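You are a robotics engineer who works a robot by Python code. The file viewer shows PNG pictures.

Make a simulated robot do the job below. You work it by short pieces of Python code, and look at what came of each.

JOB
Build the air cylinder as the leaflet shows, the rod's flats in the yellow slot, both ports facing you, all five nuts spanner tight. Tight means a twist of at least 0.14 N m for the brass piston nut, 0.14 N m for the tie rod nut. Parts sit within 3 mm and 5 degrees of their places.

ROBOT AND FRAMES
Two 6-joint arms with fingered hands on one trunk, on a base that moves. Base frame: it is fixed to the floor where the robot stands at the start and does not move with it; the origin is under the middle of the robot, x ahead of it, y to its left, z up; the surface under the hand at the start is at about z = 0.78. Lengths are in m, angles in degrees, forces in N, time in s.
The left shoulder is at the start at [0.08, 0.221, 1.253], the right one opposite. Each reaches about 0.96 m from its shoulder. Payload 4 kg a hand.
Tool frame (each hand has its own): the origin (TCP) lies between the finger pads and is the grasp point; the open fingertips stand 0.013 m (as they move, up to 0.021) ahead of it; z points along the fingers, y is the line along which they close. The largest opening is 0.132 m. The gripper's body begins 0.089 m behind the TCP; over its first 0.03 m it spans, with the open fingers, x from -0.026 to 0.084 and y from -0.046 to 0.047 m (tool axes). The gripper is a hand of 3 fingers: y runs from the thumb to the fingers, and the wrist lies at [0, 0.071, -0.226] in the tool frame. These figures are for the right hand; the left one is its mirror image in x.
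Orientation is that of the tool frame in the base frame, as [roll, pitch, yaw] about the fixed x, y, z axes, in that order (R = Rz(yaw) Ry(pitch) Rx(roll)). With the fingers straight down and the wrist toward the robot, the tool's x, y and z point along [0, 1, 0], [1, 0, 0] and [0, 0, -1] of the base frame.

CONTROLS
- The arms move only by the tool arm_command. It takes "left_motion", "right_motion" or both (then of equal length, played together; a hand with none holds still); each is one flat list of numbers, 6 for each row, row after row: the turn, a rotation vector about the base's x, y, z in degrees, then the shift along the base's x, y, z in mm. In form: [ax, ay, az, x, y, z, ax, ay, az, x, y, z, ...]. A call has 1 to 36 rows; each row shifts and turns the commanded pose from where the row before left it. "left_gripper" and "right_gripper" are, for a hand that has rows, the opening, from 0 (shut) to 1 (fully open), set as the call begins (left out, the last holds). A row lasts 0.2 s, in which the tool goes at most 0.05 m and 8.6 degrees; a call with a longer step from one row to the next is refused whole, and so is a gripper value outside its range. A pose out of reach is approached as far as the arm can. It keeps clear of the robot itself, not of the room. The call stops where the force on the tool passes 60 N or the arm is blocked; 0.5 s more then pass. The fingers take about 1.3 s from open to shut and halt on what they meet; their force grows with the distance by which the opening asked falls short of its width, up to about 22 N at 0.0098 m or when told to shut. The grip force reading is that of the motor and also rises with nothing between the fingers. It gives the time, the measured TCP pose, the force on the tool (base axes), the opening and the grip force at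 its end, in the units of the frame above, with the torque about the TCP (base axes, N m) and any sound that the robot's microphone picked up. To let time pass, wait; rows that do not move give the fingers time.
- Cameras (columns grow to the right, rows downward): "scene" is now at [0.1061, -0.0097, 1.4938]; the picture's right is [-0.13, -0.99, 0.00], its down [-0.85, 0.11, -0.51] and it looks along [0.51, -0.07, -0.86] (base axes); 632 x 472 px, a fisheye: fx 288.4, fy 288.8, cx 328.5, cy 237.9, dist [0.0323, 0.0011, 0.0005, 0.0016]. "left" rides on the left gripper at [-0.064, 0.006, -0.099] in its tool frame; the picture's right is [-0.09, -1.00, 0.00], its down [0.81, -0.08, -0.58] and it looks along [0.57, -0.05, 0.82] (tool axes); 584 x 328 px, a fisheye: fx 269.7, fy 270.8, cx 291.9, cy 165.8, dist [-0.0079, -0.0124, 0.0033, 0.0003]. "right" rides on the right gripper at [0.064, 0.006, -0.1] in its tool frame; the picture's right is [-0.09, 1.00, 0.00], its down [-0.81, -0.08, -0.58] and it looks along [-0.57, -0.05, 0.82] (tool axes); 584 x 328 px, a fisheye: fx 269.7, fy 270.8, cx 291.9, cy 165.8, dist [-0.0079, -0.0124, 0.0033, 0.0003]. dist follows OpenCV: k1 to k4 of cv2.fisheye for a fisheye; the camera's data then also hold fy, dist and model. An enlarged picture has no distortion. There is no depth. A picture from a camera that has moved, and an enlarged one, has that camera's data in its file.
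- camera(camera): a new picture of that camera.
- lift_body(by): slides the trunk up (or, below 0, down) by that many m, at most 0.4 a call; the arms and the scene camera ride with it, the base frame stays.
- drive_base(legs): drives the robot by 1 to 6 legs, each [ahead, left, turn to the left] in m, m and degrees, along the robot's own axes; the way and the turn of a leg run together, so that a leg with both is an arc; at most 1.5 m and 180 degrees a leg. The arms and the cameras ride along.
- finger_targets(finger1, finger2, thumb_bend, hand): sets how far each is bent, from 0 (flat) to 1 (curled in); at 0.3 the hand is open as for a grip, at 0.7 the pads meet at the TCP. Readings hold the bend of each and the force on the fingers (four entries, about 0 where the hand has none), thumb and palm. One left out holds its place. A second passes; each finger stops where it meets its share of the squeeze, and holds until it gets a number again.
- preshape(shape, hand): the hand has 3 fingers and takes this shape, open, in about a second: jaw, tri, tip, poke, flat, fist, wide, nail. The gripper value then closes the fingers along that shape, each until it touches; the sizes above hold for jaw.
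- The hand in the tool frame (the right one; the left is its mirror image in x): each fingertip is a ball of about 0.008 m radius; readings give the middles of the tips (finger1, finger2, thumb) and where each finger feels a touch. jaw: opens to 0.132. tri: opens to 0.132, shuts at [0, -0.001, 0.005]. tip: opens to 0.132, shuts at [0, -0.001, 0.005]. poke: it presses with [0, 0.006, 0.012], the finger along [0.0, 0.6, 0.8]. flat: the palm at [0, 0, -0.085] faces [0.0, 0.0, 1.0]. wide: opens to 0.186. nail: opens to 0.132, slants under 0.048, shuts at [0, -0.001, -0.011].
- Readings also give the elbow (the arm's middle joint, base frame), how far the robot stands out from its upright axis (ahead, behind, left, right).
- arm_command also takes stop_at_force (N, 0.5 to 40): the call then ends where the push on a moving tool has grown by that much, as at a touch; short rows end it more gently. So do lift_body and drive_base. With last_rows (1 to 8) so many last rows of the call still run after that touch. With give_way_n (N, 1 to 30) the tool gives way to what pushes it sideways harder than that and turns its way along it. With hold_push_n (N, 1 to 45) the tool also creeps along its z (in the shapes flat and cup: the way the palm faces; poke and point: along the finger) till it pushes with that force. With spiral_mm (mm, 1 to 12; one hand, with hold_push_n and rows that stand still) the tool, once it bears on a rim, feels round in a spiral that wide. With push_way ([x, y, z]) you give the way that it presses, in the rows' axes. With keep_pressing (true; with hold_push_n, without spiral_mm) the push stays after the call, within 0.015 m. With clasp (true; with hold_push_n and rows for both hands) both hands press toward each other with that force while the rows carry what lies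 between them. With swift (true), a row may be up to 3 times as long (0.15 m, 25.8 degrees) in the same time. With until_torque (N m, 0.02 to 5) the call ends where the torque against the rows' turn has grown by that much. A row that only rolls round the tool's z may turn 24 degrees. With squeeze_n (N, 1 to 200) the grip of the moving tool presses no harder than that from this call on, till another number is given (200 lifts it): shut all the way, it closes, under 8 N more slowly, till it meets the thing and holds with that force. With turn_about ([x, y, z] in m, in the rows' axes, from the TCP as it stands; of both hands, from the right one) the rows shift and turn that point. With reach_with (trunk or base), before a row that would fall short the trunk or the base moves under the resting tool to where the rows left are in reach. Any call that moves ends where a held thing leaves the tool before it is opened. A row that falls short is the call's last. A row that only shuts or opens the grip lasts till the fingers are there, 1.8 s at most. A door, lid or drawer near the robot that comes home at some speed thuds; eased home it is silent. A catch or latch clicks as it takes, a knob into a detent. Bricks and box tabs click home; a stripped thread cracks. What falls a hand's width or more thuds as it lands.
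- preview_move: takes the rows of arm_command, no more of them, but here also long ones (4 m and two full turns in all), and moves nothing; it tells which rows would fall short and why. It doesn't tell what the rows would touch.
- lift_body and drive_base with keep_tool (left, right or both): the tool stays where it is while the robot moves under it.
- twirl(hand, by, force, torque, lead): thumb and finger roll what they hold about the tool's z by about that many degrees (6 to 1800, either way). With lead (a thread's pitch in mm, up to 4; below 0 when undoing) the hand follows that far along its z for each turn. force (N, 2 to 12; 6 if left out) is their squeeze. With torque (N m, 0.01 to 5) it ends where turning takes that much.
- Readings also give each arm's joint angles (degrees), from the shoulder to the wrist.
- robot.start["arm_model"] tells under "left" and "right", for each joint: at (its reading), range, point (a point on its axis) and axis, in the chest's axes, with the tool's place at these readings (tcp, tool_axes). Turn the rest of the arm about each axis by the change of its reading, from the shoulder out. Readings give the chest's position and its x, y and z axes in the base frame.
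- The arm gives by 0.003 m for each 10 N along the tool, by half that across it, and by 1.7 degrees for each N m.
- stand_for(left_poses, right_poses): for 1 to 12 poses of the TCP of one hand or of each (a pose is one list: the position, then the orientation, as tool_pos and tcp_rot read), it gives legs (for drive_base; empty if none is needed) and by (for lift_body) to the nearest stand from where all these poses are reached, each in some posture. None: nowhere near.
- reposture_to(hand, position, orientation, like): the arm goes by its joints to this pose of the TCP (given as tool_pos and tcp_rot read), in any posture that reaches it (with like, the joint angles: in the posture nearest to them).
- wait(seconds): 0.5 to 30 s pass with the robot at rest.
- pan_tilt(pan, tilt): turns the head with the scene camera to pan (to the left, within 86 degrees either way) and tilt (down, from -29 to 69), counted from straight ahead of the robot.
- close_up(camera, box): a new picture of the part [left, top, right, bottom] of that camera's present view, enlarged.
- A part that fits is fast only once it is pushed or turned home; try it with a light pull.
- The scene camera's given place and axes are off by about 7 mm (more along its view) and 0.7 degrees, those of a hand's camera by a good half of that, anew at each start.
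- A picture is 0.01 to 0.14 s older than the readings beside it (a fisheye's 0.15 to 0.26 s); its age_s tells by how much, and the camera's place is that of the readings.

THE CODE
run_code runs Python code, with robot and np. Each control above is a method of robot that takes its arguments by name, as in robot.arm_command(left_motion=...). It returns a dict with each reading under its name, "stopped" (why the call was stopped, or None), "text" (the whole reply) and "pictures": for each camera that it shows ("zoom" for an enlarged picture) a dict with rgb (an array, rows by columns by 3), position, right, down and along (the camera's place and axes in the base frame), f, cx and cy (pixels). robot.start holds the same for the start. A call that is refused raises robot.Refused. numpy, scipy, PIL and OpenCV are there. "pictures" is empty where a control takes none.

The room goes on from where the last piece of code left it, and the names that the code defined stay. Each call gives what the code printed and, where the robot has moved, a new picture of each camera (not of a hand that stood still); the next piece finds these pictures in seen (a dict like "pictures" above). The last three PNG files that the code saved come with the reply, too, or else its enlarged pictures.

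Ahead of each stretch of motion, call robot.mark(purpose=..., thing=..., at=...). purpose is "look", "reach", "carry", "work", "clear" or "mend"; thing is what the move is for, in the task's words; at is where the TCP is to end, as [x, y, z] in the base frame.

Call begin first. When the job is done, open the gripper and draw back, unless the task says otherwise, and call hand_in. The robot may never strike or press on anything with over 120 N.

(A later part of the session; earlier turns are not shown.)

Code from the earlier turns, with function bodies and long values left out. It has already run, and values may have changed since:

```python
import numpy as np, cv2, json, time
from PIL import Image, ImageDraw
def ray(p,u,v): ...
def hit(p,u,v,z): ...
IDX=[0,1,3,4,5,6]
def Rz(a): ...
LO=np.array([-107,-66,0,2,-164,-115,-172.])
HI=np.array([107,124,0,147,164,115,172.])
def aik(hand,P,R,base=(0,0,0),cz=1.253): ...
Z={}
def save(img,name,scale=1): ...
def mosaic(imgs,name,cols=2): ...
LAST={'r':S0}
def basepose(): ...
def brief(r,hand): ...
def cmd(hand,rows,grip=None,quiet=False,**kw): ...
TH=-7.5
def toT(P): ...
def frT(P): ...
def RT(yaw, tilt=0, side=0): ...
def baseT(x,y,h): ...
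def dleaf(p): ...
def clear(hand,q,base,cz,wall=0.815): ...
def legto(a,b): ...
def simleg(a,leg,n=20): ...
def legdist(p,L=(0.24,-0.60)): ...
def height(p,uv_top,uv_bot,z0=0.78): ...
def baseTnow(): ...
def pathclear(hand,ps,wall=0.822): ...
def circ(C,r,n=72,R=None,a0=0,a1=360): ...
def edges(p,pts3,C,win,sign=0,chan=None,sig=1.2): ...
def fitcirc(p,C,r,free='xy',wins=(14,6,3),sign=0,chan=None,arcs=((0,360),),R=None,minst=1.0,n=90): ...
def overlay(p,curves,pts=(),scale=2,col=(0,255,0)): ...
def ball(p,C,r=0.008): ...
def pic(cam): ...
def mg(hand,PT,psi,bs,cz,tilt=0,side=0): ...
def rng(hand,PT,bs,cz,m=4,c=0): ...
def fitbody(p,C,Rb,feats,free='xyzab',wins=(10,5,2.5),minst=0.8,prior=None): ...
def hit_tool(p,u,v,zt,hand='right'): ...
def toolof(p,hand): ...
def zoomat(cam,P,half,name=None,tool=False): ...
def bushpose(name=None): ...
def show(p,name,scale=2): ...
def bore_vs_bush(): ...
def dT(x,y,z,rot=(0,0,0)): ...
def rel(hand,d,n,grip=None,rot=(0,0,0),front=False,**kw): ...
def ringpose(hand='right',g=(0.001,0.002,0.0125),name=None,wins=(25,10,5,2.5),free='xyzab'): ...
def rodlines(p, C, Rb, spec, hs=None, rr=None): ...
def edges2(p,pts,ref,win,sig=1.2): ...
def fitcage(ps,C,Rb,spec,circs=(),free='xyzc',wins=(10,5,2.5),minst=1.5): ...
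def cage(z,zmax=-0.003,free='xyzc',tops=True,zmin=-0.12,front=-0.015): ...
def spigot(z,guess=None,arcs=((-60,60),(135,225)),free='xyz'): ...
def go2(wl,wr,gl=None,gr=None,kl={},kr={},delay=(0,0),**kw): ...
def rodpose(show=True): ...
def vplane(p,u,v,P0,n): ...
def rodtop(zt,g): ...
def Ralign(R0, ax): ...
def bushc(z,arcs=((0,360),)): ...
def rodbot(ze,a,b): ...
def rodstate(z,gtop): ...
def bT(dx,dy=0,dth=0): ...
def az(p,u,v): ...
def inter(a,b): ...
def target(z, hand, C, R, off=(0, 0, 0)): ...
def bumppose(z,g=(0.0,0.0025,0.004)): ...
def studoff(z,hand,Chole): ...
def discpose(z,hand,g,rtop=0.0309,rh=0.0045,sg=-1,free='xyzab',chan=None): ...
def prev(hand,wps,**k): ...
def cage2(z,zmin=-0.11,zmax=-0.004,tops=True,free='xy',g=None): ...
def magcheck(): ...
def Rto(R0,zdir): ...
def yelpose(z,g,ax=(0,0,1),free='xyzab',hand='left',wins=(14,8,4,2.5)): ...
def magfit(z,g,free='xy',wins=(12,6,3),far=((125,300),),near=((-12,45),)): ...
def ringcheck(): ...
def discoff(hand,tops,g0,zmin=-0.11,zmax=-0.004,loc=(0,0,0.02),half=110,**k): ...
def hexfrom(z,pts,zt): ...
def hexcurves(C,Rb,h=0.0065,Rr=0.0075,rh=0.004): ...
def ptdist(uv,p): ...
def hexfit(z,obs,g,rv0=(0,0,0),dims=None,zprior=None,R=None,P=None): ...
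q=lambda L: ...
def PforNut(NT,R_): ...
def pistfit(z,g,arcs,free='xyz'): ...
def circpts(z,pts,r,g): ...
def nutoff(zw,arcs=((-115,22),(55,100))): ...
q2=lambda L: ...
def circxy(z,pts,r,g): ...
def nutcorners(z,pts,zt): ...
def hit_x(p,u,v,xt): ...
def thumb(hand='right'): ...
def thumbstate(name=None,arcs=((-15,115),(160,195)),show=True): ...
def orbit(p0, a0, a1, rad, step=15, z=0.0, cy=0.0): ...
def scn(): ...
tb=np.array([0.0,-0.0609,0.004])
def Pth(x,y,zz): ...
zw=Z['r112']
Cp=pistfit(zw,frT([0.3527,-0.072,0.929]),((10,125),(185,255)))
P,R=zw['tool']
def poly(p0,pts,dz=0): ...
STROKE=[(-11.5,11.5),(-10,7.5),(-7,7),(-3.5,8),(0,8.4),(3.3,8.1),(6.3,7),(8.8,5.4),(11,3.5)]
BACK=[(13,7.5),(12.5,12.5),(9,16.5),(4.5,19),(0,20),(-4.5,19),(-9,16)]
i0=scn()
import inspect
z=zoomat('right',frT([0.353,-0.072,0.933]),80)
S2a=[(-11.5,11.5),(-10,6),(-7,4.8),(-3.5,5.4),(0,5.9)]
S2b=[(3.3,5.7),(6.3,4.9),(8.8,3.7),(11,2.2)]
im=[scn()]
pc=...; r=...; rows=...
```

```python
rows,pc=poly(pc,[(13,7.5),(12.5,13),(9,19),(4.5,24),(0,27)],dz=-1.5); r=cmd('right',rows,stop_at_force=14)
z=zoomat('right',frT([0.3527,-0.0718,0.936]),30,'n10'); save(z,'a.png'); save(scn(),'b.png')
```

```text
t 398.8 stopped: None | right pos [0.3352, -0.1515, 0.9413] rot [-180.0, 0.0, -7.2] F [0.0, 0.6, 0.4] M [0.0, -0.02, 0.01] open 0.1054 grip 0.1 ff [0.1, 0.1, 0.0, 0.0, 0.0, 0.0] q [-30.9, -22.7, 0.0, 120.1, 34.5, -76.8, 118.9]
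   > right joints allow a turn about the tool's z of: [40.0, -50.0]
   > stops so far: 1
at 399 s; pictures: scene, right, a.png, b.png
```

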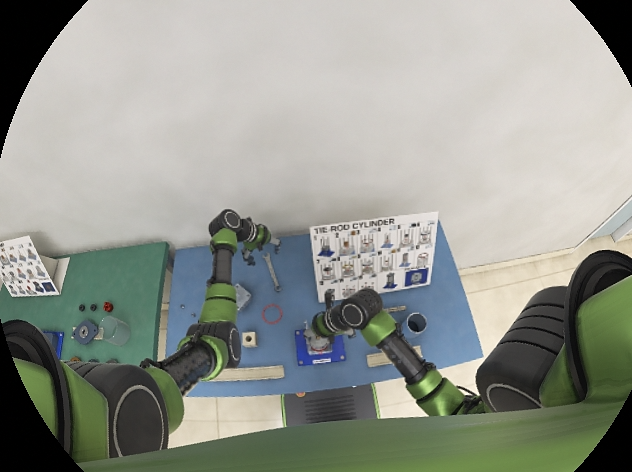

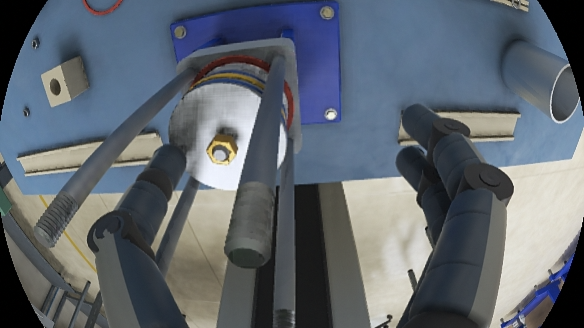

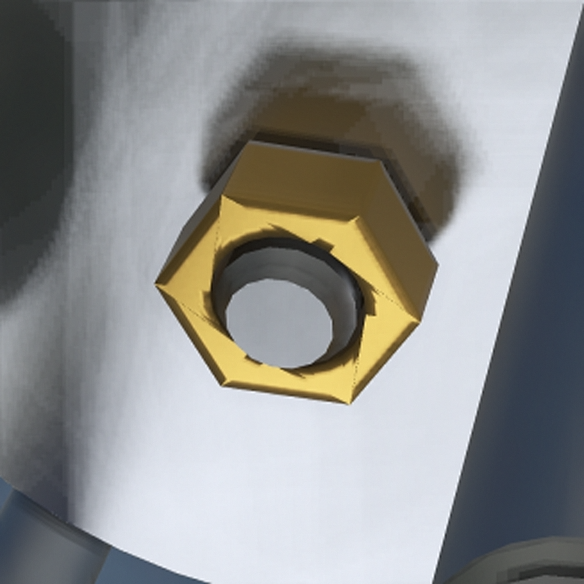

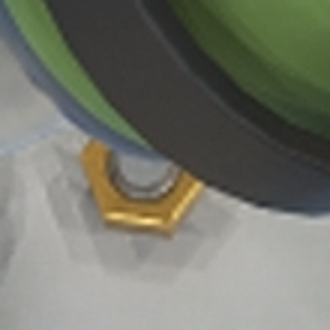

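```python
a=Z['n10']['rgb'].astype(float)
c=a[20:300,180:500]; c=np.clip((c/255)**0.6*255*1.3,0,255); save(c,'a.png',3)
z=Z['n10']
pts=[(222,195),(357,217),(419,321),(350,403),(222,385),(156,285)]
def nutz(z,pts,stud):
    from scipy.optimize import least_squares
    best=None
    for zt in np.arange(0.930,0.945,0.0002):
        Q=np.array([hit(z,u,v,zt) for u,v in pts]); c=Q.mean(0); R=np.linalg.norm(Q-c,axis=1).mean()
        if best is None or abs(R-0.0075)<best[0]: best=(abs(R-0.0075),zt,c)
    c=best[2]; o=np.array(z['position']); d=ray(z,*stud); t=((c-o)[:2]@d[:2])/(d[:2]@d[:2]); S=o+d*t
    print('nut top',toT(c),'stud',toT(S),'protrusion',round((S[2]-c[2])*1000,2)); hexfrom(z,pts,best[1]); return c
c=nutz(z,pts,(279,323))
print(toT(pistfit(zoomat('right',frT([0.3527,-0.0718,0.93]),75),frT([0.3527,-0.0718,0.9293]),((-15,115),(160,195)))))
```

```text
nut top [ 0.3525 -0.0709  0.9362] stud [ 0.3525 -0.0708  0.9384] protrusion 2.16
nut [ 0.3525 -0.0709  0.9362] R 0.00751 corner dir 15.3
piston [ 0.3536 -0.0714  0.9283] {'rms': 0.33, 'n': 45, 'inl': 36}
[ 0.3536 -0.0714  0.9283]
at 399 s; pictures: a.png
```

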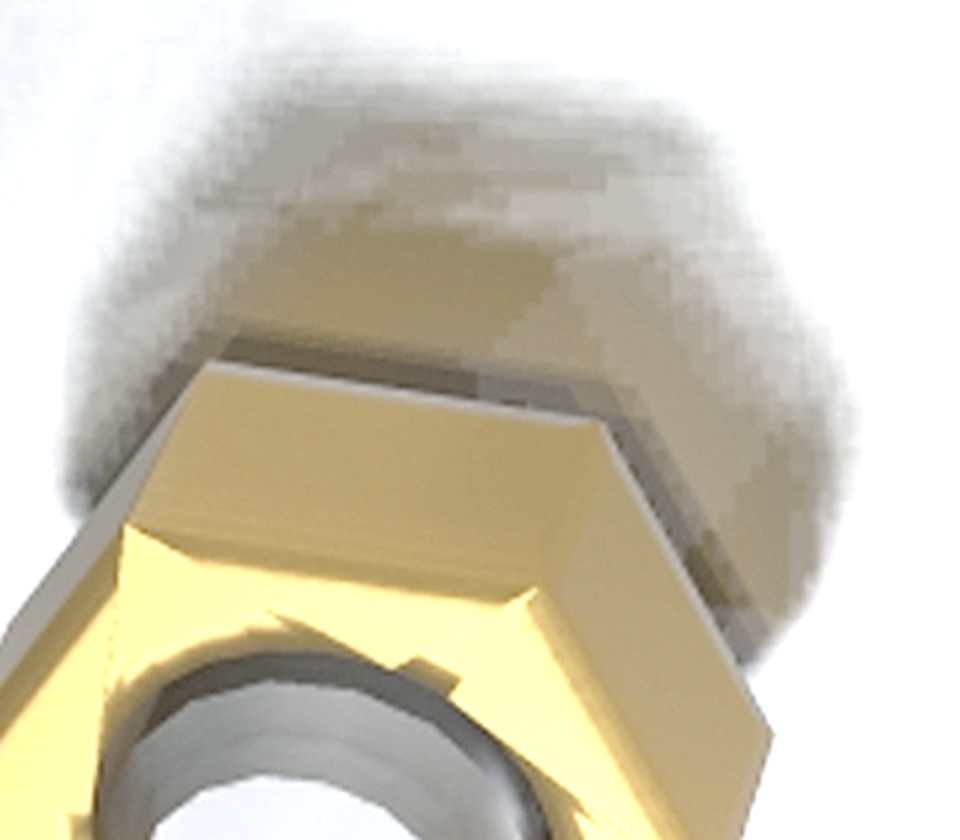

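```python
rows,pc=poly(pc,[(-4.5,23),(-9,17)]+S2a+S2b); r=cmd('right',rows,stop_at_force=14); print(toT(r['right_force']))
if not r['stopped']:
    rows,pc=poly(pc,[(13,7.5),(12.5,13),(9,19),(4.5,24),(0,27)]); r=cmd('right',rows,stop_at_force=14)
    z=zoomat('right',frT([0.3527,-0.0718,0.936]),30,'n11'); a=z['rgb'].astype(float); save(np.clip((a/255)**0.7*255*1.1,0,255),'a.png',1.5)
```

```text
t 401.9 stopped: None | right pos [0.346, -0.1754, 0.9433] rot [-179.7, -0.2, -7.4] F [2.7, 3.1, 0.7] M [0.08, -0.03, -0.12] open 0.1048 grip 0.0 ff [0.1, 0.0, 0.1, 0.0, 3.8, 0.0] q [-24.2, -22.9, 0.0, 120.3, 36.7, -80.3, 113.3]
   > right_touch: [-, -, [-0.0044, -0.0571, 0.0057]]
   > right joints allow a turn about the tool's z of: [40.0, -50.0]
   > stops so far: 1
[2.2723 3.4259 0.7   ]
t 403.9 stopped: None | right pos [0.3375, -0.1507, 0.9411] rot [180.0, 0.0, -7.2] F [0.3, -0.8, -0.1] M [0.0, 0.0, 0.0] open 0.1053 grip 0.0 ff [0.0, 0.0, 0.1, 0.0, 0.0, 0.0] q [-30.8, -22.6, 0.0, 120.0, 34.6, -76.9, 118.8]
   > right joints allow a turn about the tool's z of: [40.0, -50.0]
   > stops so far: 1
at 404 s; pictures: scene, a.png
```

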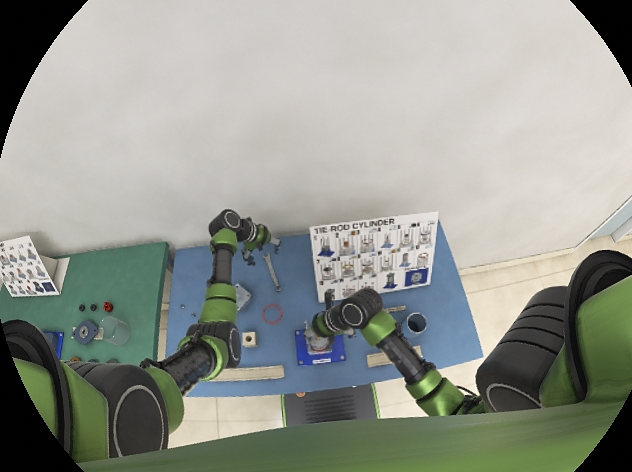

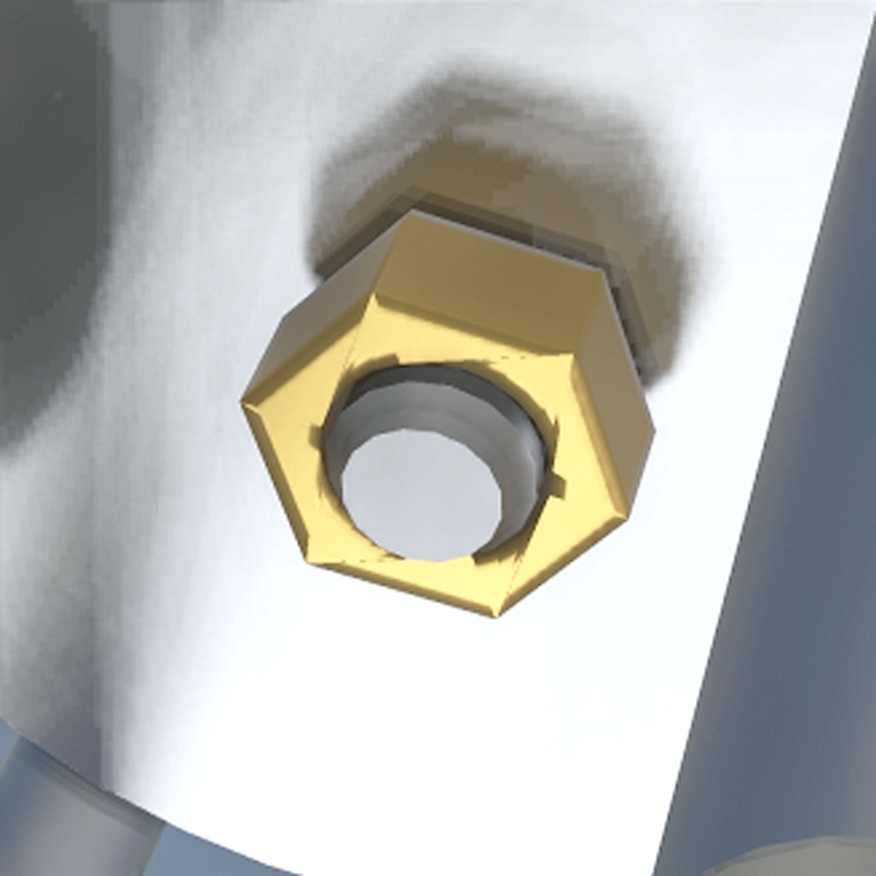

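```python
S5=[(-13,5),(-10.5,2.8),(-7.5,1.4),(-3.8,2.4),(0,3),(3.3,2.9),(6.3,2.2),(9,1),(11,-0.3),(12.3,-1.5)]
B5=[(13.8,1.5),(13.5,6),(12,11),(8,15),(0,17),(-8,15),(-12.5,10)]
rows,pc=poly(pc,[(-4.5,23),(-9,17),(-12.5,10)]+S5[:5]); r=cmd('right',rows,stop_at_force=14); print(toT(r['right_force']))
if not r['stopped']:
    rows,pc=poly(pc,S5[5:]); r=cmd('right',rows,stop_at_force=14); print(toT(r['right_force'])); save(scn(),'b.png')
if not r['stopped']:
    rows,pc=poly(pc,B5+S5); r=cmd('right',rows,stop_at_force=14); print(toT(r['right_force'])); save(scn(),'c.png')
```

```text
t 406.4 stopped: None | right pos [0.3315, -0.1737, 0.9417] rot [-179.9, 0.3, -6.5] F [-5.4, 3.8, 1.6] M [0.11, 0.01, 0.35] open 0.1056 grip 0.2 ff [0.0, 0.0, 0.1, 0.0, 6.3, 0.0] q [-25.5, -24.4, 0.0, 121.1, 36.7, -79.8, 113.5]
   > right_touch: [-, -, [0.0037, -0.0586, 0.0051]]
   > right joints allow a turn about the tool's z of: [40.0, -50.0]
   > stops so far: 1
[-5.8498  3.0626  1.6   ]
t 408.1 stopped: None | right pos [0.3464, -0.182, 0.9434] rot [-179.7, -0.1, -7.5] F [2.5, -1.7, 1.1] M [0.08, -0.02, -0.1] open 0.1027 grip 0.1 ff [0.1, 0.1, 0.0, 0.0, 2.9, 0.1] q [-23.0, -23.1, 0.0, 120.5, 37.0, -81.0, 112.5]
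   > right_touch: [-, -, [-0.0067, -0.0591, 0.0072]]
   > right joints allow a turn about the tool's z of: [40.0, -50.0]
   > stops so far: 1
[ 2.7005 -1.3591  1.1   ]
t 412.6 stopped: None | right pos [0.3476, -0.1791, 0.9432] rot [-179.4, 0.0, -7.5] F [1.7, 0.9, 3.3] M [0.19, 0.0, -0.15] open 0.1027 grip 0.0 ff [0.0, 0.1, 0.1, 0.0, 3.9, 0.1] q [-22.9, -23.0, 0.0, 120.4, 37.2, -81.0, 112.4]
   > right_touch: [-, -, [-0.0059, -0.0573, 0.0085]]
   > right joints allow a turn about the tool's z of: [40.0, -50.0]
   > stops so far: 1
[1.568  1.1142 3.3   ]
at 413 s; pictures: scene, right, b.png, c.png
```

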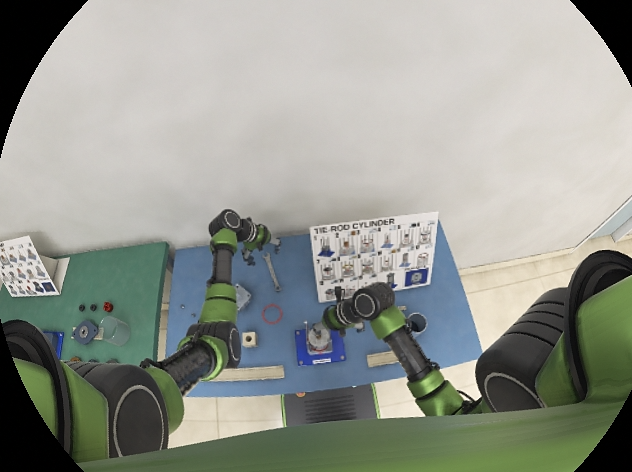

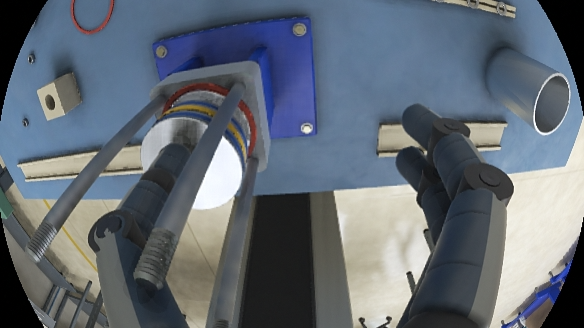

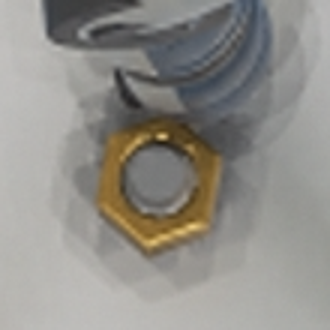

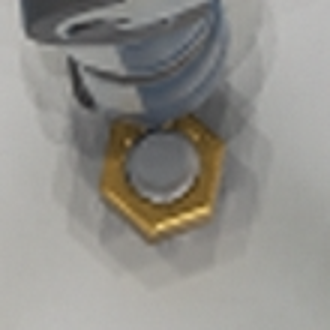

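```python
rows,pc=poly(pc,[(13.8,1.5),(13.5,7),(12,13),(9,19),(4.5,24),(0,27)]); r=cmd('right',rows,stop_at_force=14)
z=zoomat('right',frT([0.3527,-0.0718,0.936]),30,'n12'); save(z,'a.png')
```

```text
t 415.5 stopped: None | right pos [0.3374, -0.1496, 0.9419] rot [179.9, 0.0, -7.2] F [-0.2, -0.7, -0.5] M [0.03, 0.02, -0.02] open 0.1033 grip 0.1 ff [0.1, 0.1, 0.0, 0.0, 0.0, 0.1] q [-31.0, -22.5, 0.0, 119.9, 34.5, -76.7, 119.0]
   > right joints allow a turn about the tool's z of: [40.0, -50.0]
   > stops so far: 1
at 416 s; pictures: scene, right, a.png
```

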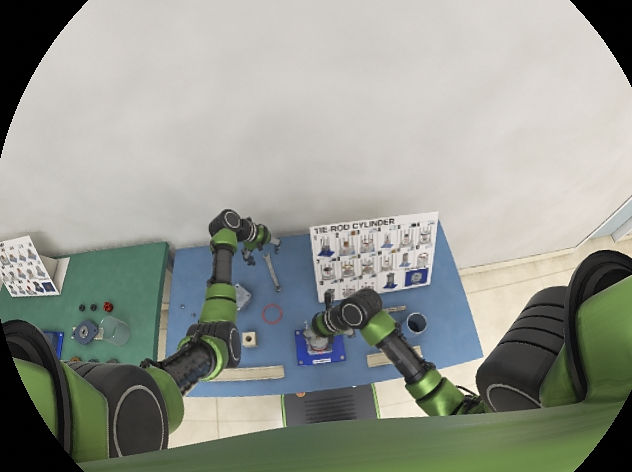

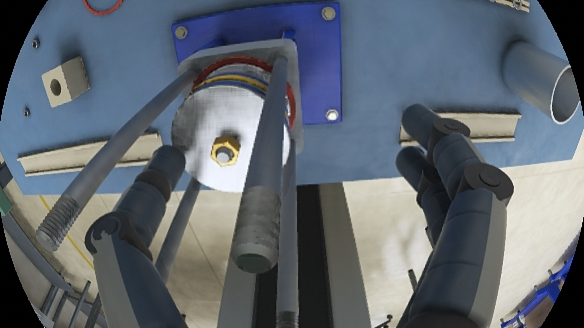

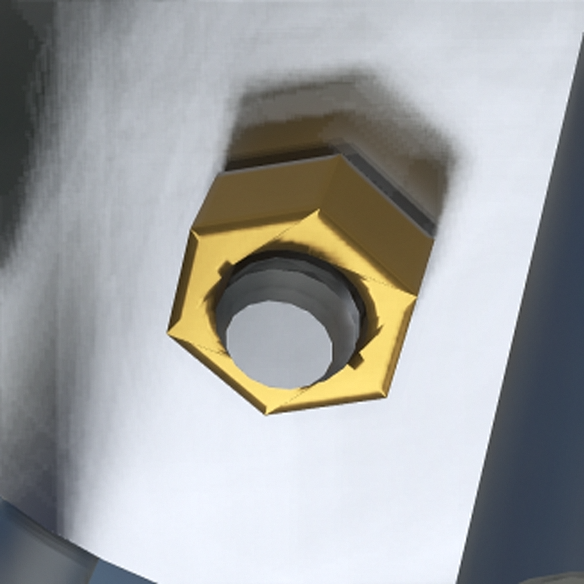

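```python
c=nutz(Z['n12'],[(191,230),(319,209),(416,294),(387,398),(267,414),(167,333)],(279,344))
S6=[(-13,5),(-10.5,2.8),(-7.5,1.4),(-3.8,2.4),(0,3),(3.3,2.9),(6.5,2.2),(9.3,1),(11.5,-0.3),(13,-1.5)]
rows,pc=poly(pc,[(-4.5,23),(-9,17),(-12.5,10)]+S6,dz=-0.7); r=cmd('right',rows,stop_at_force=14); print(toT(r['right_force'])); im=[scn()]
for k in range(2):
    if r['stopped']: break
    rows,pc=poly(pc,B5+S6); r=cmd('right',rows,stop_at_force=14); print(toT(r['right_force'])); im.append(scn())
mosaic(im,'a.png',3)
```

```text
nut top [ 0.3511 -0.0706  0.9354] stud [ 0.3511 -0.0706  0.9385] protrusion 3.09
nut [ 0.3511 -0.0706  0.9354] R 0.0075 corner dir -24.9
t 419.0 stopped: None | right pos [0.3476, -0.1808, 0.9423] rot [-179.8, -0.1, -7.5] F [3.1, 1.2, 0.7] M [0.09, 0.0, -0.1] open 0.1027 grip 0.2 ff [0.1, 0.0, 0.0, 0.1, 2.4, 0.0] q [-23.2, -22.8, 0.0, 120.0, 36.9, -80.8, 112.5]
   > right_touch: [-, -, [-0.0069, -0.0561, 0.0057]]
   > right joints allow a turn about the tool's z of: [40.0, -50.0]
   > stops so far: 1
[2.9168 1.5944 0.7   ]
t 423.2 stopped: None | right pos [0.3475, -0.1803, 0.9422] rot [-179.7, -0.1, -7.4] F [1.7, 1.3, 0.5] M [0.08, -0.03, -0.15] open 0.1031 grip 0.0 ff [0.0, 0.0, 0.0, 0.0, 2.6, 0.0] q [-23.2, -22.8, 0.0, 120.0, 37.0, -80.7, 112.5]
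   > right_touch: [-, -, [-0.0073, -0.0561, 0.0071]]
   > right joints allow a turn about the tool's z of: [40.0, -50.0]
   > stops so far: 1
[1.5158 1.5108 0.5   ]
t 428.0 stopped: None | right pos [0.348, -0.1805, 0.9424] rot [-179.7, 0.0, -7.6] F [2.8, 1.0, 2.1] M [0.14, -0.03, -0.12] open 0.1031 grip 0.0 ff [0.0, 0.1, 0.0, 0.0, 3.4, 0.0] q [-23.1, -22.8, 0.0, 119.9, 37.0, -80.8, 112.4]
   > right_touch: [-, -, [-0.0078, -0.0574, 0.0071]]
   > right joints allow a turn about the tool's z of: [40.0, -50.0]
   > stops so far: 1
[2.6455 1.3569 2.1   ]
at 428 s; pictures: scene, right, a.png
```

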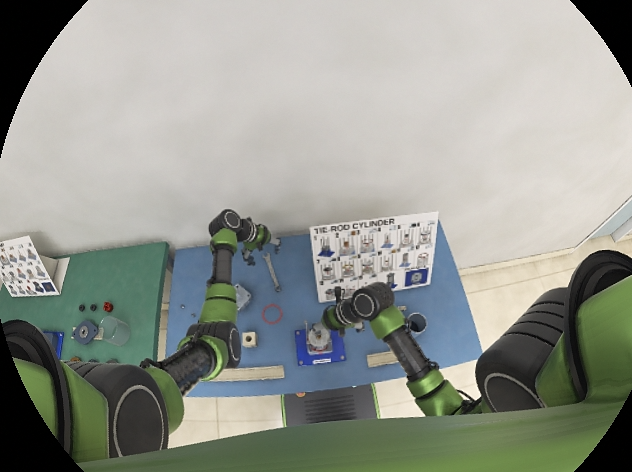

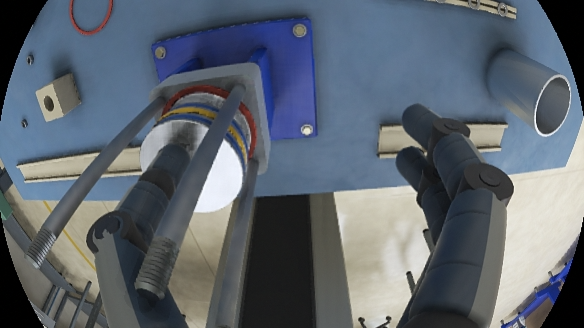

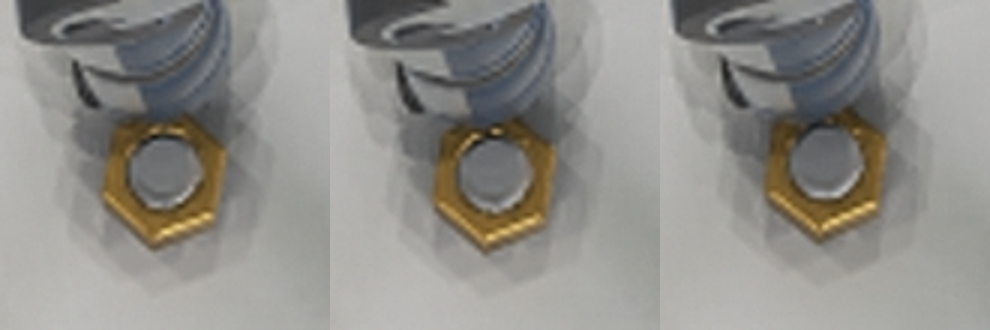

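```python
rows,pc=poly(pc,[(14,1.5),(13.5,7),(12,13),(9,19),(4.5,24),(0,27)]); r=cmd('right',rows,stop_at_force=14)
z=zoomat('right',frT([0.3517,-0.0708,0.936]),30,'n13'); save(z,'a.png')
```

```text
t 430.0 stopped: None | right pos [0.3374, -0.1505, 0.941] rot [180.0, 0.0, -7.2] F [-0.3, -0.4, 0.0] M [-0.02, 0.03, 0.0] open 0.1038 grip 0.0 ff [0.0, 0.0, 0.0, 0.0, 0.0, 0.0] q [-30.9, -22.6, 0.0, 119.8, 34.6, -76.6, 118.7]
   > right joints allow a turn about the tool's z of: [40.0, -50.0]
   > stops so far: 1
at 430 s; pictures: scene, right, a.png
```

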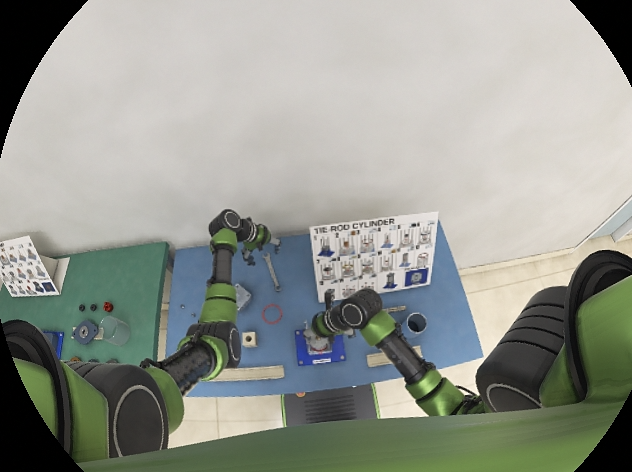

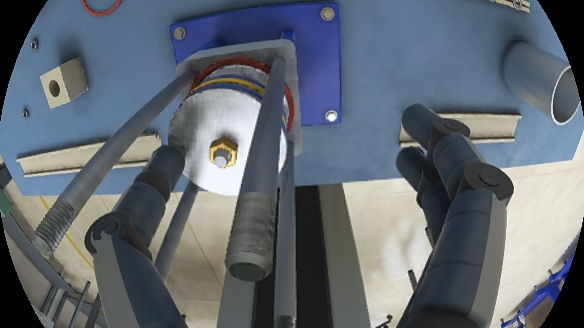

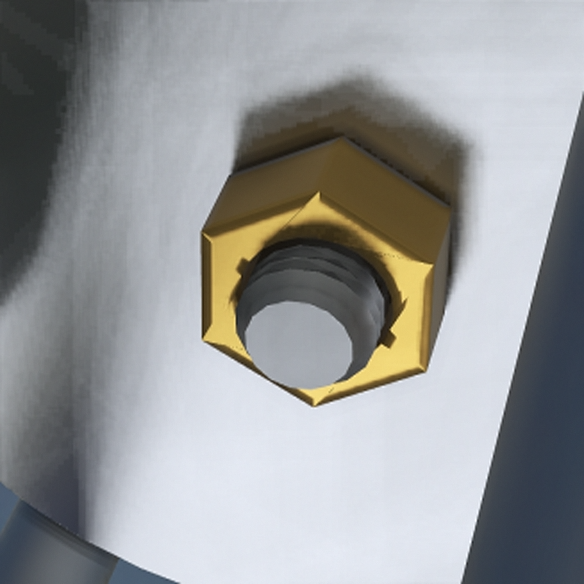

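```python
c=nutz(Z['n13'],[(202,232),(319,192),(434,263),(426,371),(314,406),(202,341)],(298,344))
rows,pc=poly(pc,[(-4.5,23),(-9,17),(-12.5,10)]+S6); r=cmd('right',rows,stop_at_force=14); print(toT(r['right_force'])); save(scn(),'b.png')
if not r['stopped']:
    rows,pc=poly(pc,[(14,1.5),(13.5,7),(12,13),(9,19),(4.5,24),(0,27)]); r=cmd('right',rows,stop_at_force=14)
    z=zoomat('right',frT([0.3517,-0.0708,0.936]),30,'n14'); save(z,'a.png')
```

```text
nut top [ 0.3509 -0.0713  0.9356] stud [ 0.3509 -0.0712  0.9399] protrusion 4.32
nut [ 0.3509 -0.0713  0.9356] R 0.00751 corner dir -14.6
t 433.5 stopped: None | right pos [0.3475, -0.1811, 0.941] rot [-179.7, 0.0, -7.3] F [1.5, -0.8, 1.6] M [0.14, -0.07, -0.1] open 0.1035 grip 0.0 ff [0.0, 0.0, 0.0, 0.0, 2.5, 0.1] q [-23.0, -22.8, 0.0, 120.0, 37.0, -81.0, 112.3]
   > right_touch: [-, -, [-0.0043, -0.0602, 0.0098]]
   > right joints allow a turn about the tool's z of: [40.0, -50.0]
   > stops so far: 1
[ 1.5916 -0.5974  1.6   ]
t 435.6 stopped: None | right pos [0.3359, -0.1504, 0.9412] rot [-180.0, 0.0, -7.1] F [-0.2, -0.4, 0.5] M [0.02, 0.02, 0.02] open 0.1042 grip 0.0 ff [0.0, 0.0, 0.1, 0.1, 0.1, 0.1] q [-31.0, -22.6, 0.0, 119.8, 34.5, -76.6, 118.8]
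   > right joints allow a turn about the tool's z of: [40.0, -50.0]
   > stops so far: 1
at 436 s; pictures: scene, b.png, a.png
```

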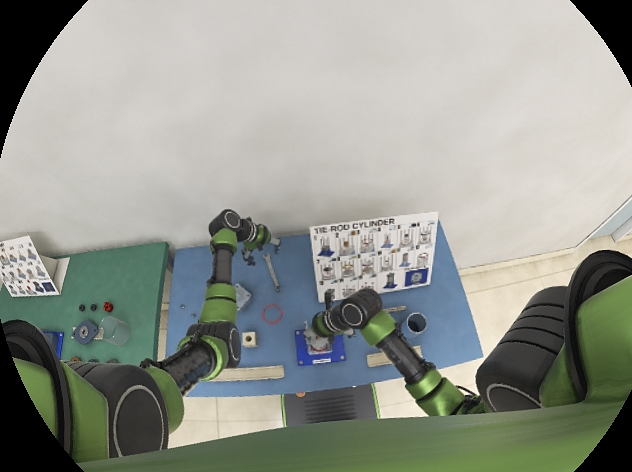

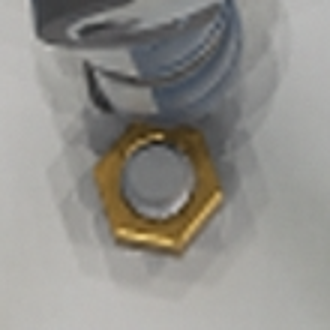

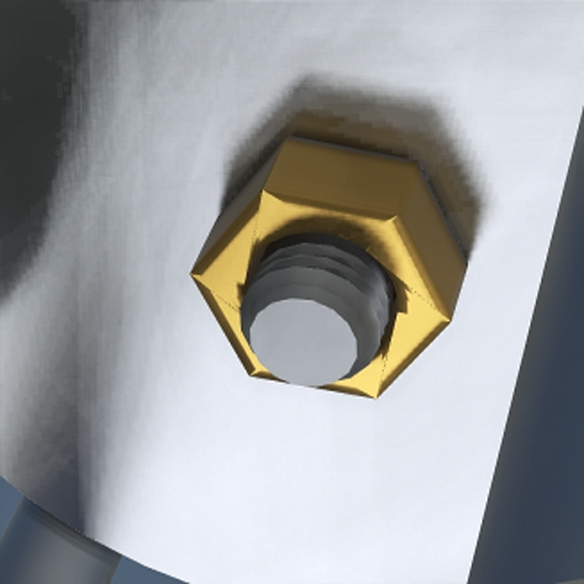

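```python
cN=nutz(Z['n14'],[(263,190),(396,215),(449,320),(377,398),(249,376),(191,273)],(303,342))
print(list(Z.keys())[-70:])
brief(LAST['r'],'left')
save(pic('left'),'a.png',2)
```

```text
nut top [ 0.3504 -0.0711  0.9342] stud [ 0.3504 -0.0711  0.9389] protrusion 4.7
nut [ 0.3504 -0.0711  0.9342] R 0.00751 corner dir 12.4
['r60', 'r61', 'r62', 'r63', 'r64', 'l64', 's64', 'l65', 'l66', 'l67', 'l68', 'l69', 'l70', 'l71', 'l72', 'l73', 'l74', 'l75', 'l76', 'l77', 'l78', 'l78_cap', 'l78_nut1', 'l79', 'l80', 'l81', 'l82', 'r82', 'r83', 'l83', 'l84_slot', 'l84_ring', 'l84_open', 's84', 'r85', 'r86', 'r87', 's87', 'r88', 'r89', 'r90', 'r91', 's92', 'r93', 'r94', 'r95', 'r96', 'r97', 'r98', 'r99', 'r100', 'r101', 'r102', 's102', 'r103', 'r104', 'r105', 's106', 'r107', 'r108', 'r109', 'r110', 's110', 'r111', 'r112', 'n10', 'n11', 'n12', 'n13', 'n14']
t 435.6 stopped: None | left pos [0.6644, -0.0056, 0.8987] rot [179.8, -0.5, -171.6] F [0.0, 0.0, 0.5] M [-0.03, -0.02, 0.01] open 0.0719 grip 0.0 ff [0.2, 0.0, 0.0, 0.0, 0.1, 0.0] q [0.4, 17.7, 0.0, 70.1, 39.2, -78.9, 100.7]
   > right joints allow a turn about the tool's z of: [40.0, -50.0]
   > stops so far: 1
at 436 s; pictures: a.png
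```

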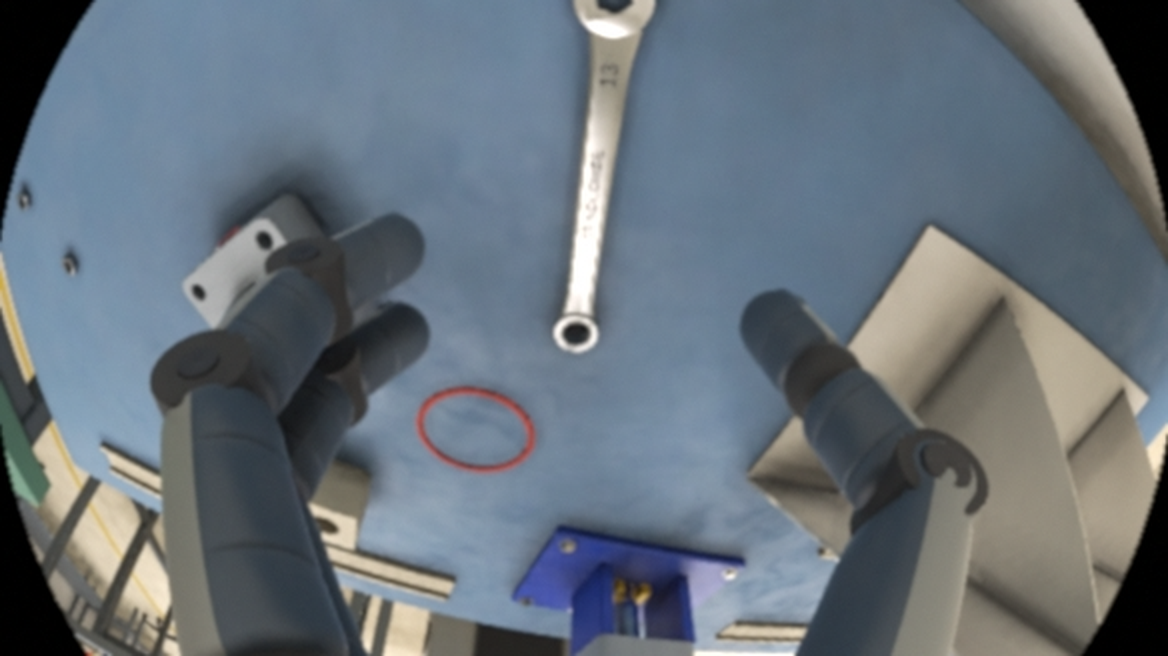

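```python
ks=['r86','r87','r88','r89','r90','r91']
mosaic([np.array(Image.fromarray(Z[k]['rgb']).resize((480,int(480*Z[k]['rgb'].shape[0]/Z[k]['rgb'].shape[1])))) for k in ks],'a.png',3)
mosaic([Z['l84_ring'],Z['l84_open']],'b.png',2)
z=zoomat('left',frT([0.645,0.072,0.785]),70); save(z,'c.png')
```

```text
at 436 s; pictures: a.png, b.png, c.png
```

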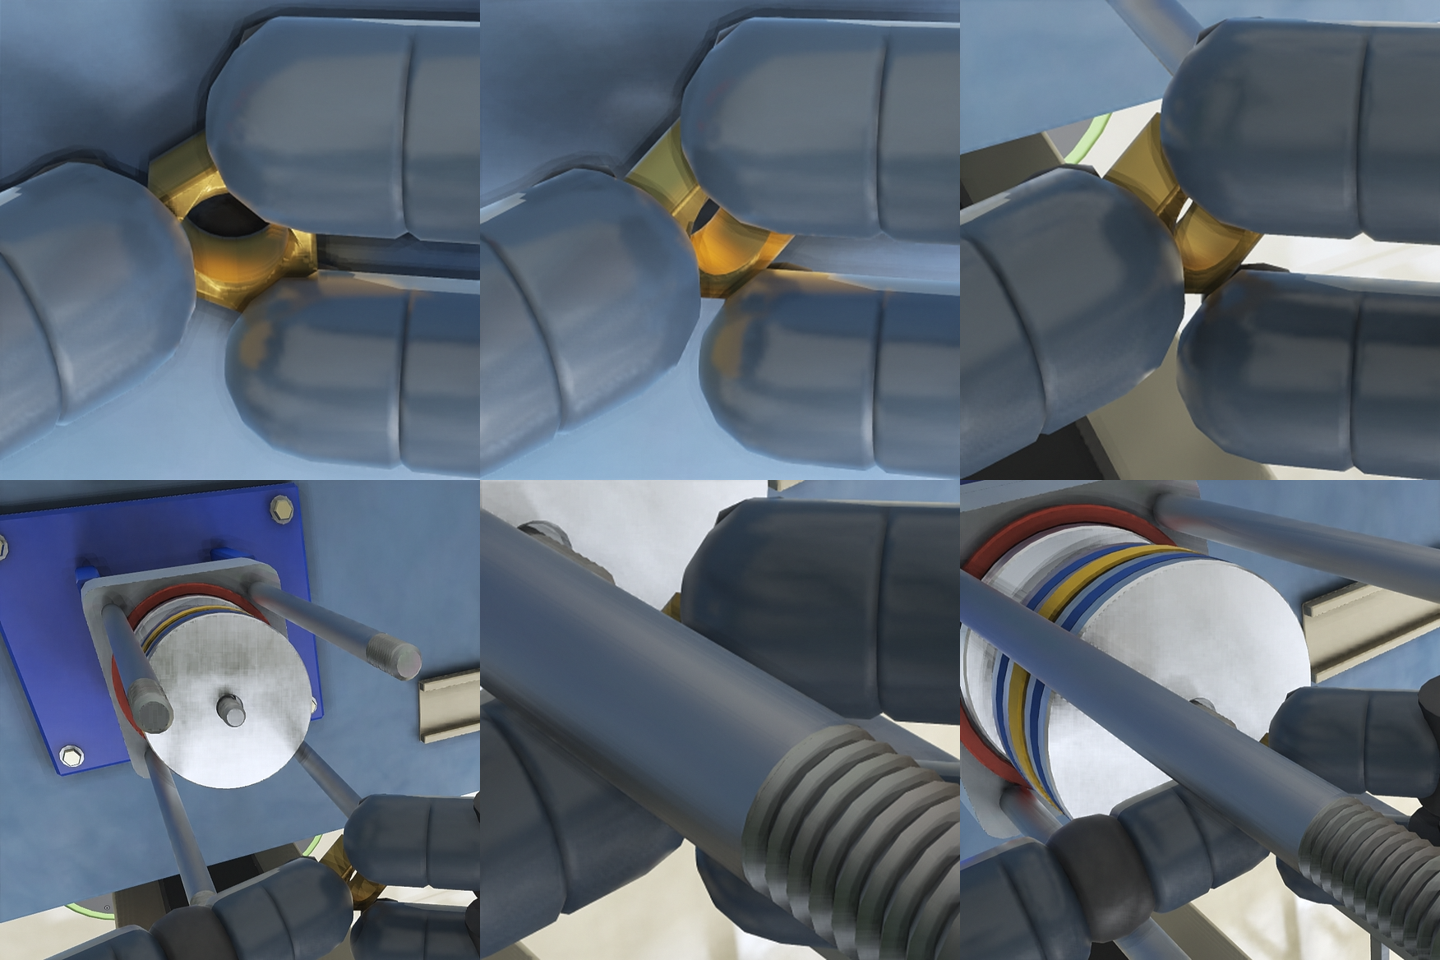

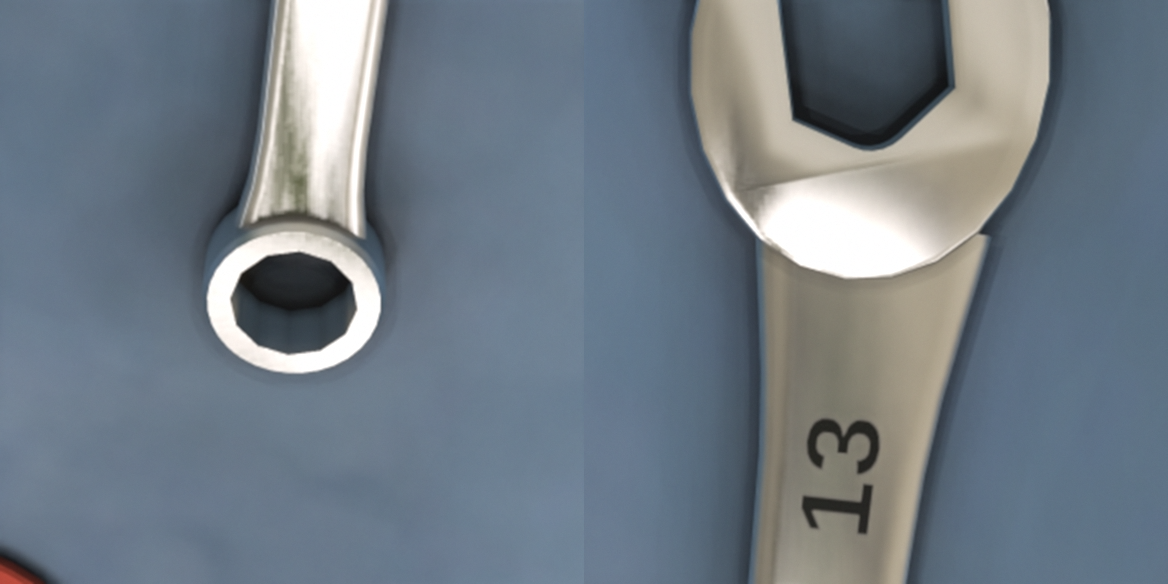

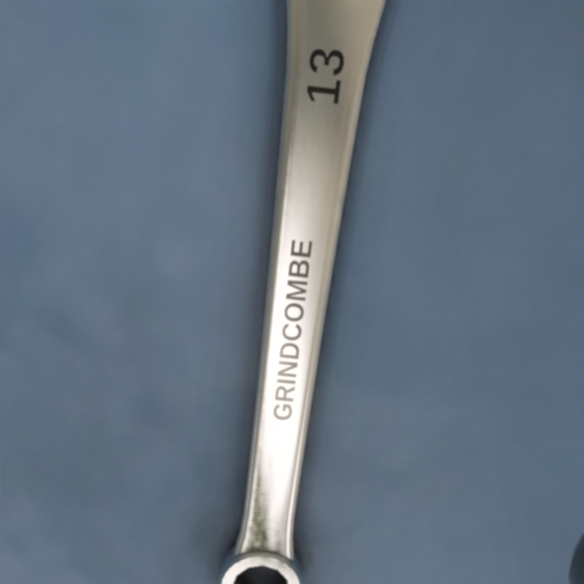

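```python
print(basepose()); print(LO,HI,IDX)
b0,cz0=basepose()
def mgf(hand,PT,psi,bs,cz,tilt=0,side=0,R=None):
    o=[x for x in aik(hand,frT(PT),RT(psi,tilt,side) if R is None else R,bs,cz) if x[0][5]<0]
    return (int(round(o[0][1])),np.round(o[0][0][[0,1,3,4,5,6]]).astype(int).tolist()) if o else None
for cz in (cz0,cz0-0.05,cz0-0.1):
    print('cz',cz,'pick',mgf('left',[0.643,0.071,0.778],14.6,b0,cz))
for db in (0,-0.08,-0.15):
    bs=(b0[0]+db*np.cos(np.radians(TH)),b0[1]+db*np.sin(np.radians(TH)),b0[2])
    print('base shift',db)
    for psi in (0,-15,-32,-66,-90,-120):
        P=np.array([0.353,-0.073,0.928])-0.085*np.array([np.cos(np.radians(psi)),np.sin(np.radians(psi)),0])
        print('  ',psi,P.round(3),mgf('left',P,psi,bs,cz0))
print(LAST['r']['text'])
```

```text
((np.float64(0.059329657187786884), -0.0853, np.float64(-7.359527997336024)), 1.523)
[-107.  -66.    0.    2. -164. -115. -172.] [107. 124.   0. 147. 164. 115. 172.] [0, 1, 3, 4, 5, 6]
cz 1.523 pick None
cz 1.4729999999999999 pick (26, [-16, 33, 33, -34, -89, -52])
cz 1.4229999999999998 pick (15, [-16, 27, 53, -34, -100, -60])
base shift 0
   0 [ 0.268 -0.073  0.928] (-18, [-68, -11, 108, -20, -133, -31])
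   -15 [ 0.271 -0.051  0.928] (-12, [-69, -15, 112, -29, -127, -48])
   -32 [ 0.281 -0.028  0.928] (-2, [-68, -20, 116, -36, -117, -65])
   -66 [0.318 0.005 0.928] (26, [-58, -28, 121, -40, -87, -98])
   -90 [0.353 0.012 0.928] (25, [-45, -30, 122, -30, -65, -129])
   -120 [0.395 0.001 0.928] (-8, [-31, -26, 120, 0, -54, -180])
base shift -0.08
   0 [ 0.268 -0.073  0.928] (-14, [-56, -5, 102, -28, -129, -46])
   -15 [ 0.271 -0.051  0.928] (-6, [-55, -9, 107, -35, -121, -62])
   -32 [ 0.281 -0.028  0.928] (6, [-53, -14, 111, -39, -109, -78])
   -66 [0.318 0.005 0.928] (31, [-43, -20, 116, -37, -80, -112])
   -90 [0.353 0.012 0.928] (28, [-32, -20, 116, -23, -62, -144])
   -120 [0.395 0.001 0.928] (1, [-22, -15, 111, 6, -57, 171])
base shift -0.15
   0 [ 0.268 -0.073  0.928] (-9, [-47, 2, 95, -32, -124, -55])
   -15 [ 0.271 -0.051  0.928] (0, [-46, -2, 100, -38, -115, -70])
   -32 [ 0.281 -0.028  0.928] (12, [-44, -7, 104, -40, -103, -86])
   -66 [0.318 0.005 0.928] (38, [-34, -12, 109, -34, -76, -120])
   -90 [0.353 0.012 0.928] (21, [-25, -11, 108, -18, -61, -151])
   -120 [0.395 0.001 0.928] (6, [-18, -5, 102, 9, -59, 166])
clock: 435.6
left_tool_pos: [0.6644, -0.0056, 0.8987]
left_tcp_rot: [179.8, -0.5, -171.6]
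left_force: [0.0, 0.0, 0.5]
left_moment: [-0.03, -0.02, 0.01]
left_opening: 0.0719
left_finger_force: 0.0
left_shape: jaw
left_bend: [0.48, 0.48, 0.48]
left_finger forces: [0.2, 0.0, 0.0, 0.0, 0.1, 0.0]
left_fingertips: [[-0.0121, 0.0444, 0.005], [0.0124, 0.0439, 0.0044], [-0.0003, -0.0466, 0.0039]]
left_joint angles: [0.4, 17.7, 0.0, 70.1, 39.2, -78.9, 100.7]
left_elbow: [0.3181, 0.1055, 1.1767]
right_tool_pos: [0.3359, -0.1504, 0.9412]
right_tcp_rot: [-180.0, 0.0, -7.1]
right_force: [-0.2, -0.4, 0.5]
right_moment: [0.02, 0.02, 0.02]
right_opening: 0.1042
right_finger_force: 0.0
right_shape: nail
right_bend: [0.38, 0.39, 0.39]
right_finger forces: [0.0, 0.0, 0.1, 0.1, 0.1, 0.1]
right_fingertips: [[0.0117, 0.0602, 0.0049], [-0.0123, 0.0598, 0.0048], [0.0005, -0.061, 0.0037]]
right_joint angles: [-31.0, -22.6, 0.0, 119.8, 34.5, -76.6, 118.8]
right_elbow: [0.0103, -0.3578, 1.1623]
right joints allow a turn about the tool's z of: [40.0, -50.0]
trunk travel left (down, up): [-0.775, 0.065]
robot x, y, heading: [0.0625, -0.0878, -7.3]
stands out: [0.677, 0.29, 0.293, 0.347]
chest position: [0.0629, -0.0853, 1.523]
chest axes: [[0.9918, -0.1281, -0.0017], [0.1281, 0.9918, -0.0001], [0.0017, -0.0001, 1.0]]
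head pan, tilt: [-7.5, 58.9]
stops so far: 1
at 436 s; pictures: none, as the robot has not moved
```

```python
S7=[(-13,5),(-10.5,2.3),(-7.5,0.3),(-4.5,-0.7),(-1.5,-1.3),(1.5,-1.5),(4.5,-1.5)]
rows,pc=poly(pc,[(-4.5,23),(-9,17),(-12.5,10)]+S7); r=cmd('right',rows,stop_at_force=16); print(toT(r['right_force'])); save(scn(),'b.png')
if not r['stopped']:
    rows,pc=poly(pc,[(7.5,-1.5),(10.5,-1.3),(13,-0.5),(14,2.5),(13.5,7),(12,13),(9,19),(4.5,24),(0,27)]); r=cmd('right',rows,stop_at_force=16)
    z=zoomat('right',frT([0.3517,-0.0708,0.936]),30,'n15'); save(z,'a.png')
```

```text
t 438.5 stopped: None | right pos [0.3356, -0.1764, 0.9425] rot [-179.3, 0.2, -6.4] F [-6.7, 6.5, 6.3] M [0.47, -0.04, 0.4] open 0.1058 grip 0.0 ff [0.0, 0.1, 0.0, 0.1, 11.1, 0.1] q [-23.5, -24.1, 0.0, 120.9, 37.8, -81.0, 111.8]
   > right_touch: [-, -, [0.0026, -0.0624, 0.0066]]
   > right joints allow a turn about the tool's z of: [40.0, -50.0]
   > stops so far: 1
[-7.4911  5.5699  6.3   ]
t 441.0 stopped: None | right pos [0.3372, -0.1536, 0.9397] rot [180.0, 0.0, -7.1] F [-0.1, 0.2, -0.3] M [-0.01, 0.01, -0.03] open 0.1042 grip 0.1 ff [0.1, 0.1, 0.1, 0.1, 0.2, 0.0] q [-30.6, -22.6, 0.0, 119.8, 34.6, -76.8, 118.6]
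   > right joints allow a turn about the tool's z of: [40.0, -50.0]
   > stops so far: 1
at 441 s; pictures: scene, b.png, a.png
```

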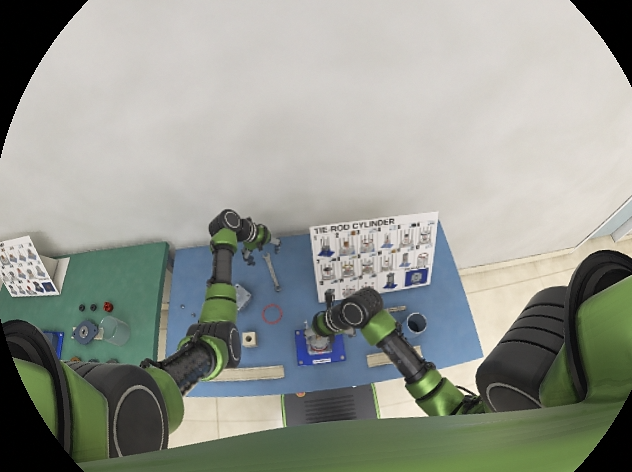

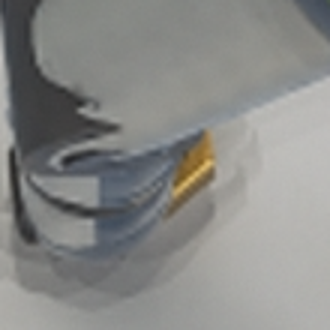

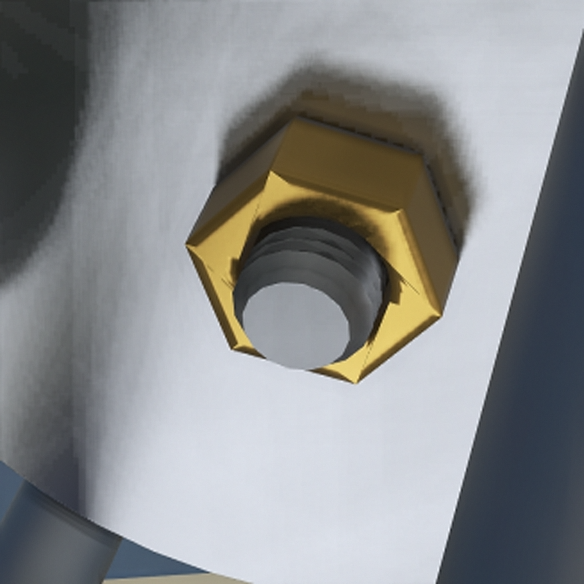

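```python
cN=nutz(Z['n15'],[(270,170),(402,208),(443,316),(357,384),(230,349),(185,246)],(296,325))
# spanner outline from the stored pictures
z=Z['l84_open']; 
for nm,(u,v),zz in [('V',(872-584,150),0.7864),('jl',(793-584,118),0.7864),('jr',(953-584,88),0.7864),('jl2',(778-584,2),0.7864),('jr2',(946-584,2),0.7864),('ol',(690-584,70),0.785),('or',(1050-584,40),0.785),('ob',(860-584,278),0.7864),('s1l',(757-584,240),0.785),('s1r',(990-584,237),0.785),('s2l',(757-584,450),0.785),('s2r',(932-584,450),0.785),('s3l',(752-584,580),0.785),('s3r',(912-584,580),0.785)]:
    P=toT(hit(z,u,v,zz)); d=Rz(-14.6)@(P-np.array([0.7255,0.0955,0])); print(nm,P.round(4),(d[:2]*1000).round(1))
d=Rz(-14.6)@(np.array([0.580,0.0545,0])-np.array([0.7255,0.0955,0])); print('ring',d*1000)
```

```text
nut top [ 0.3516 -0.0711  0.9344] stud [ 0.3516 -0.0711  0.939 ] protrusion 4.59
nut [ 0.3516 -0.0711  0.9344] R 0.0075 corner dir 5.7
V [0.7192 0.0924 0.7864] [-6.8 -1.5]
jl [0.7189 0.0994 0.7864] [-5.4  5.4]
jr [0.7256 0.0878 0.7864] [-1.9 -7.5]
jl2 [0.7256 0.1034 0.7864] [2.1 7.7]
jr2 [0.7306 0.0907 0.7864] [ 3.7 -5.9]
ol [0.7188 0.1086 0.785 ] [-3.2 14.3]
or [0.7314 0.0816 0.785 ] [  2.2 -15. ]
ob [0.7104 0.0897 0.7864] [-16.1  -1.8]
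s1l [0.7097 0.099  0.785 ] [-14.4   7.3]
s1r [0.7172 0.0803 0.785 ] [-11.9 -12.6]
s2l [0.6947 0.093  0.785 ] [-30.4   5.4]
s2r [0.7005 0.0782 0.785 ] [-28.6 -10.4]
s3l [0.6844 0.0895 0.785 ] [-41.3   4.5]
s3r [0.6899 0.0754 0.785 ] [-39.6 -10.4]
ring [-151.1365   -3.        0.    ]
at 441 s; pictures: none, as the robot has not moved
```

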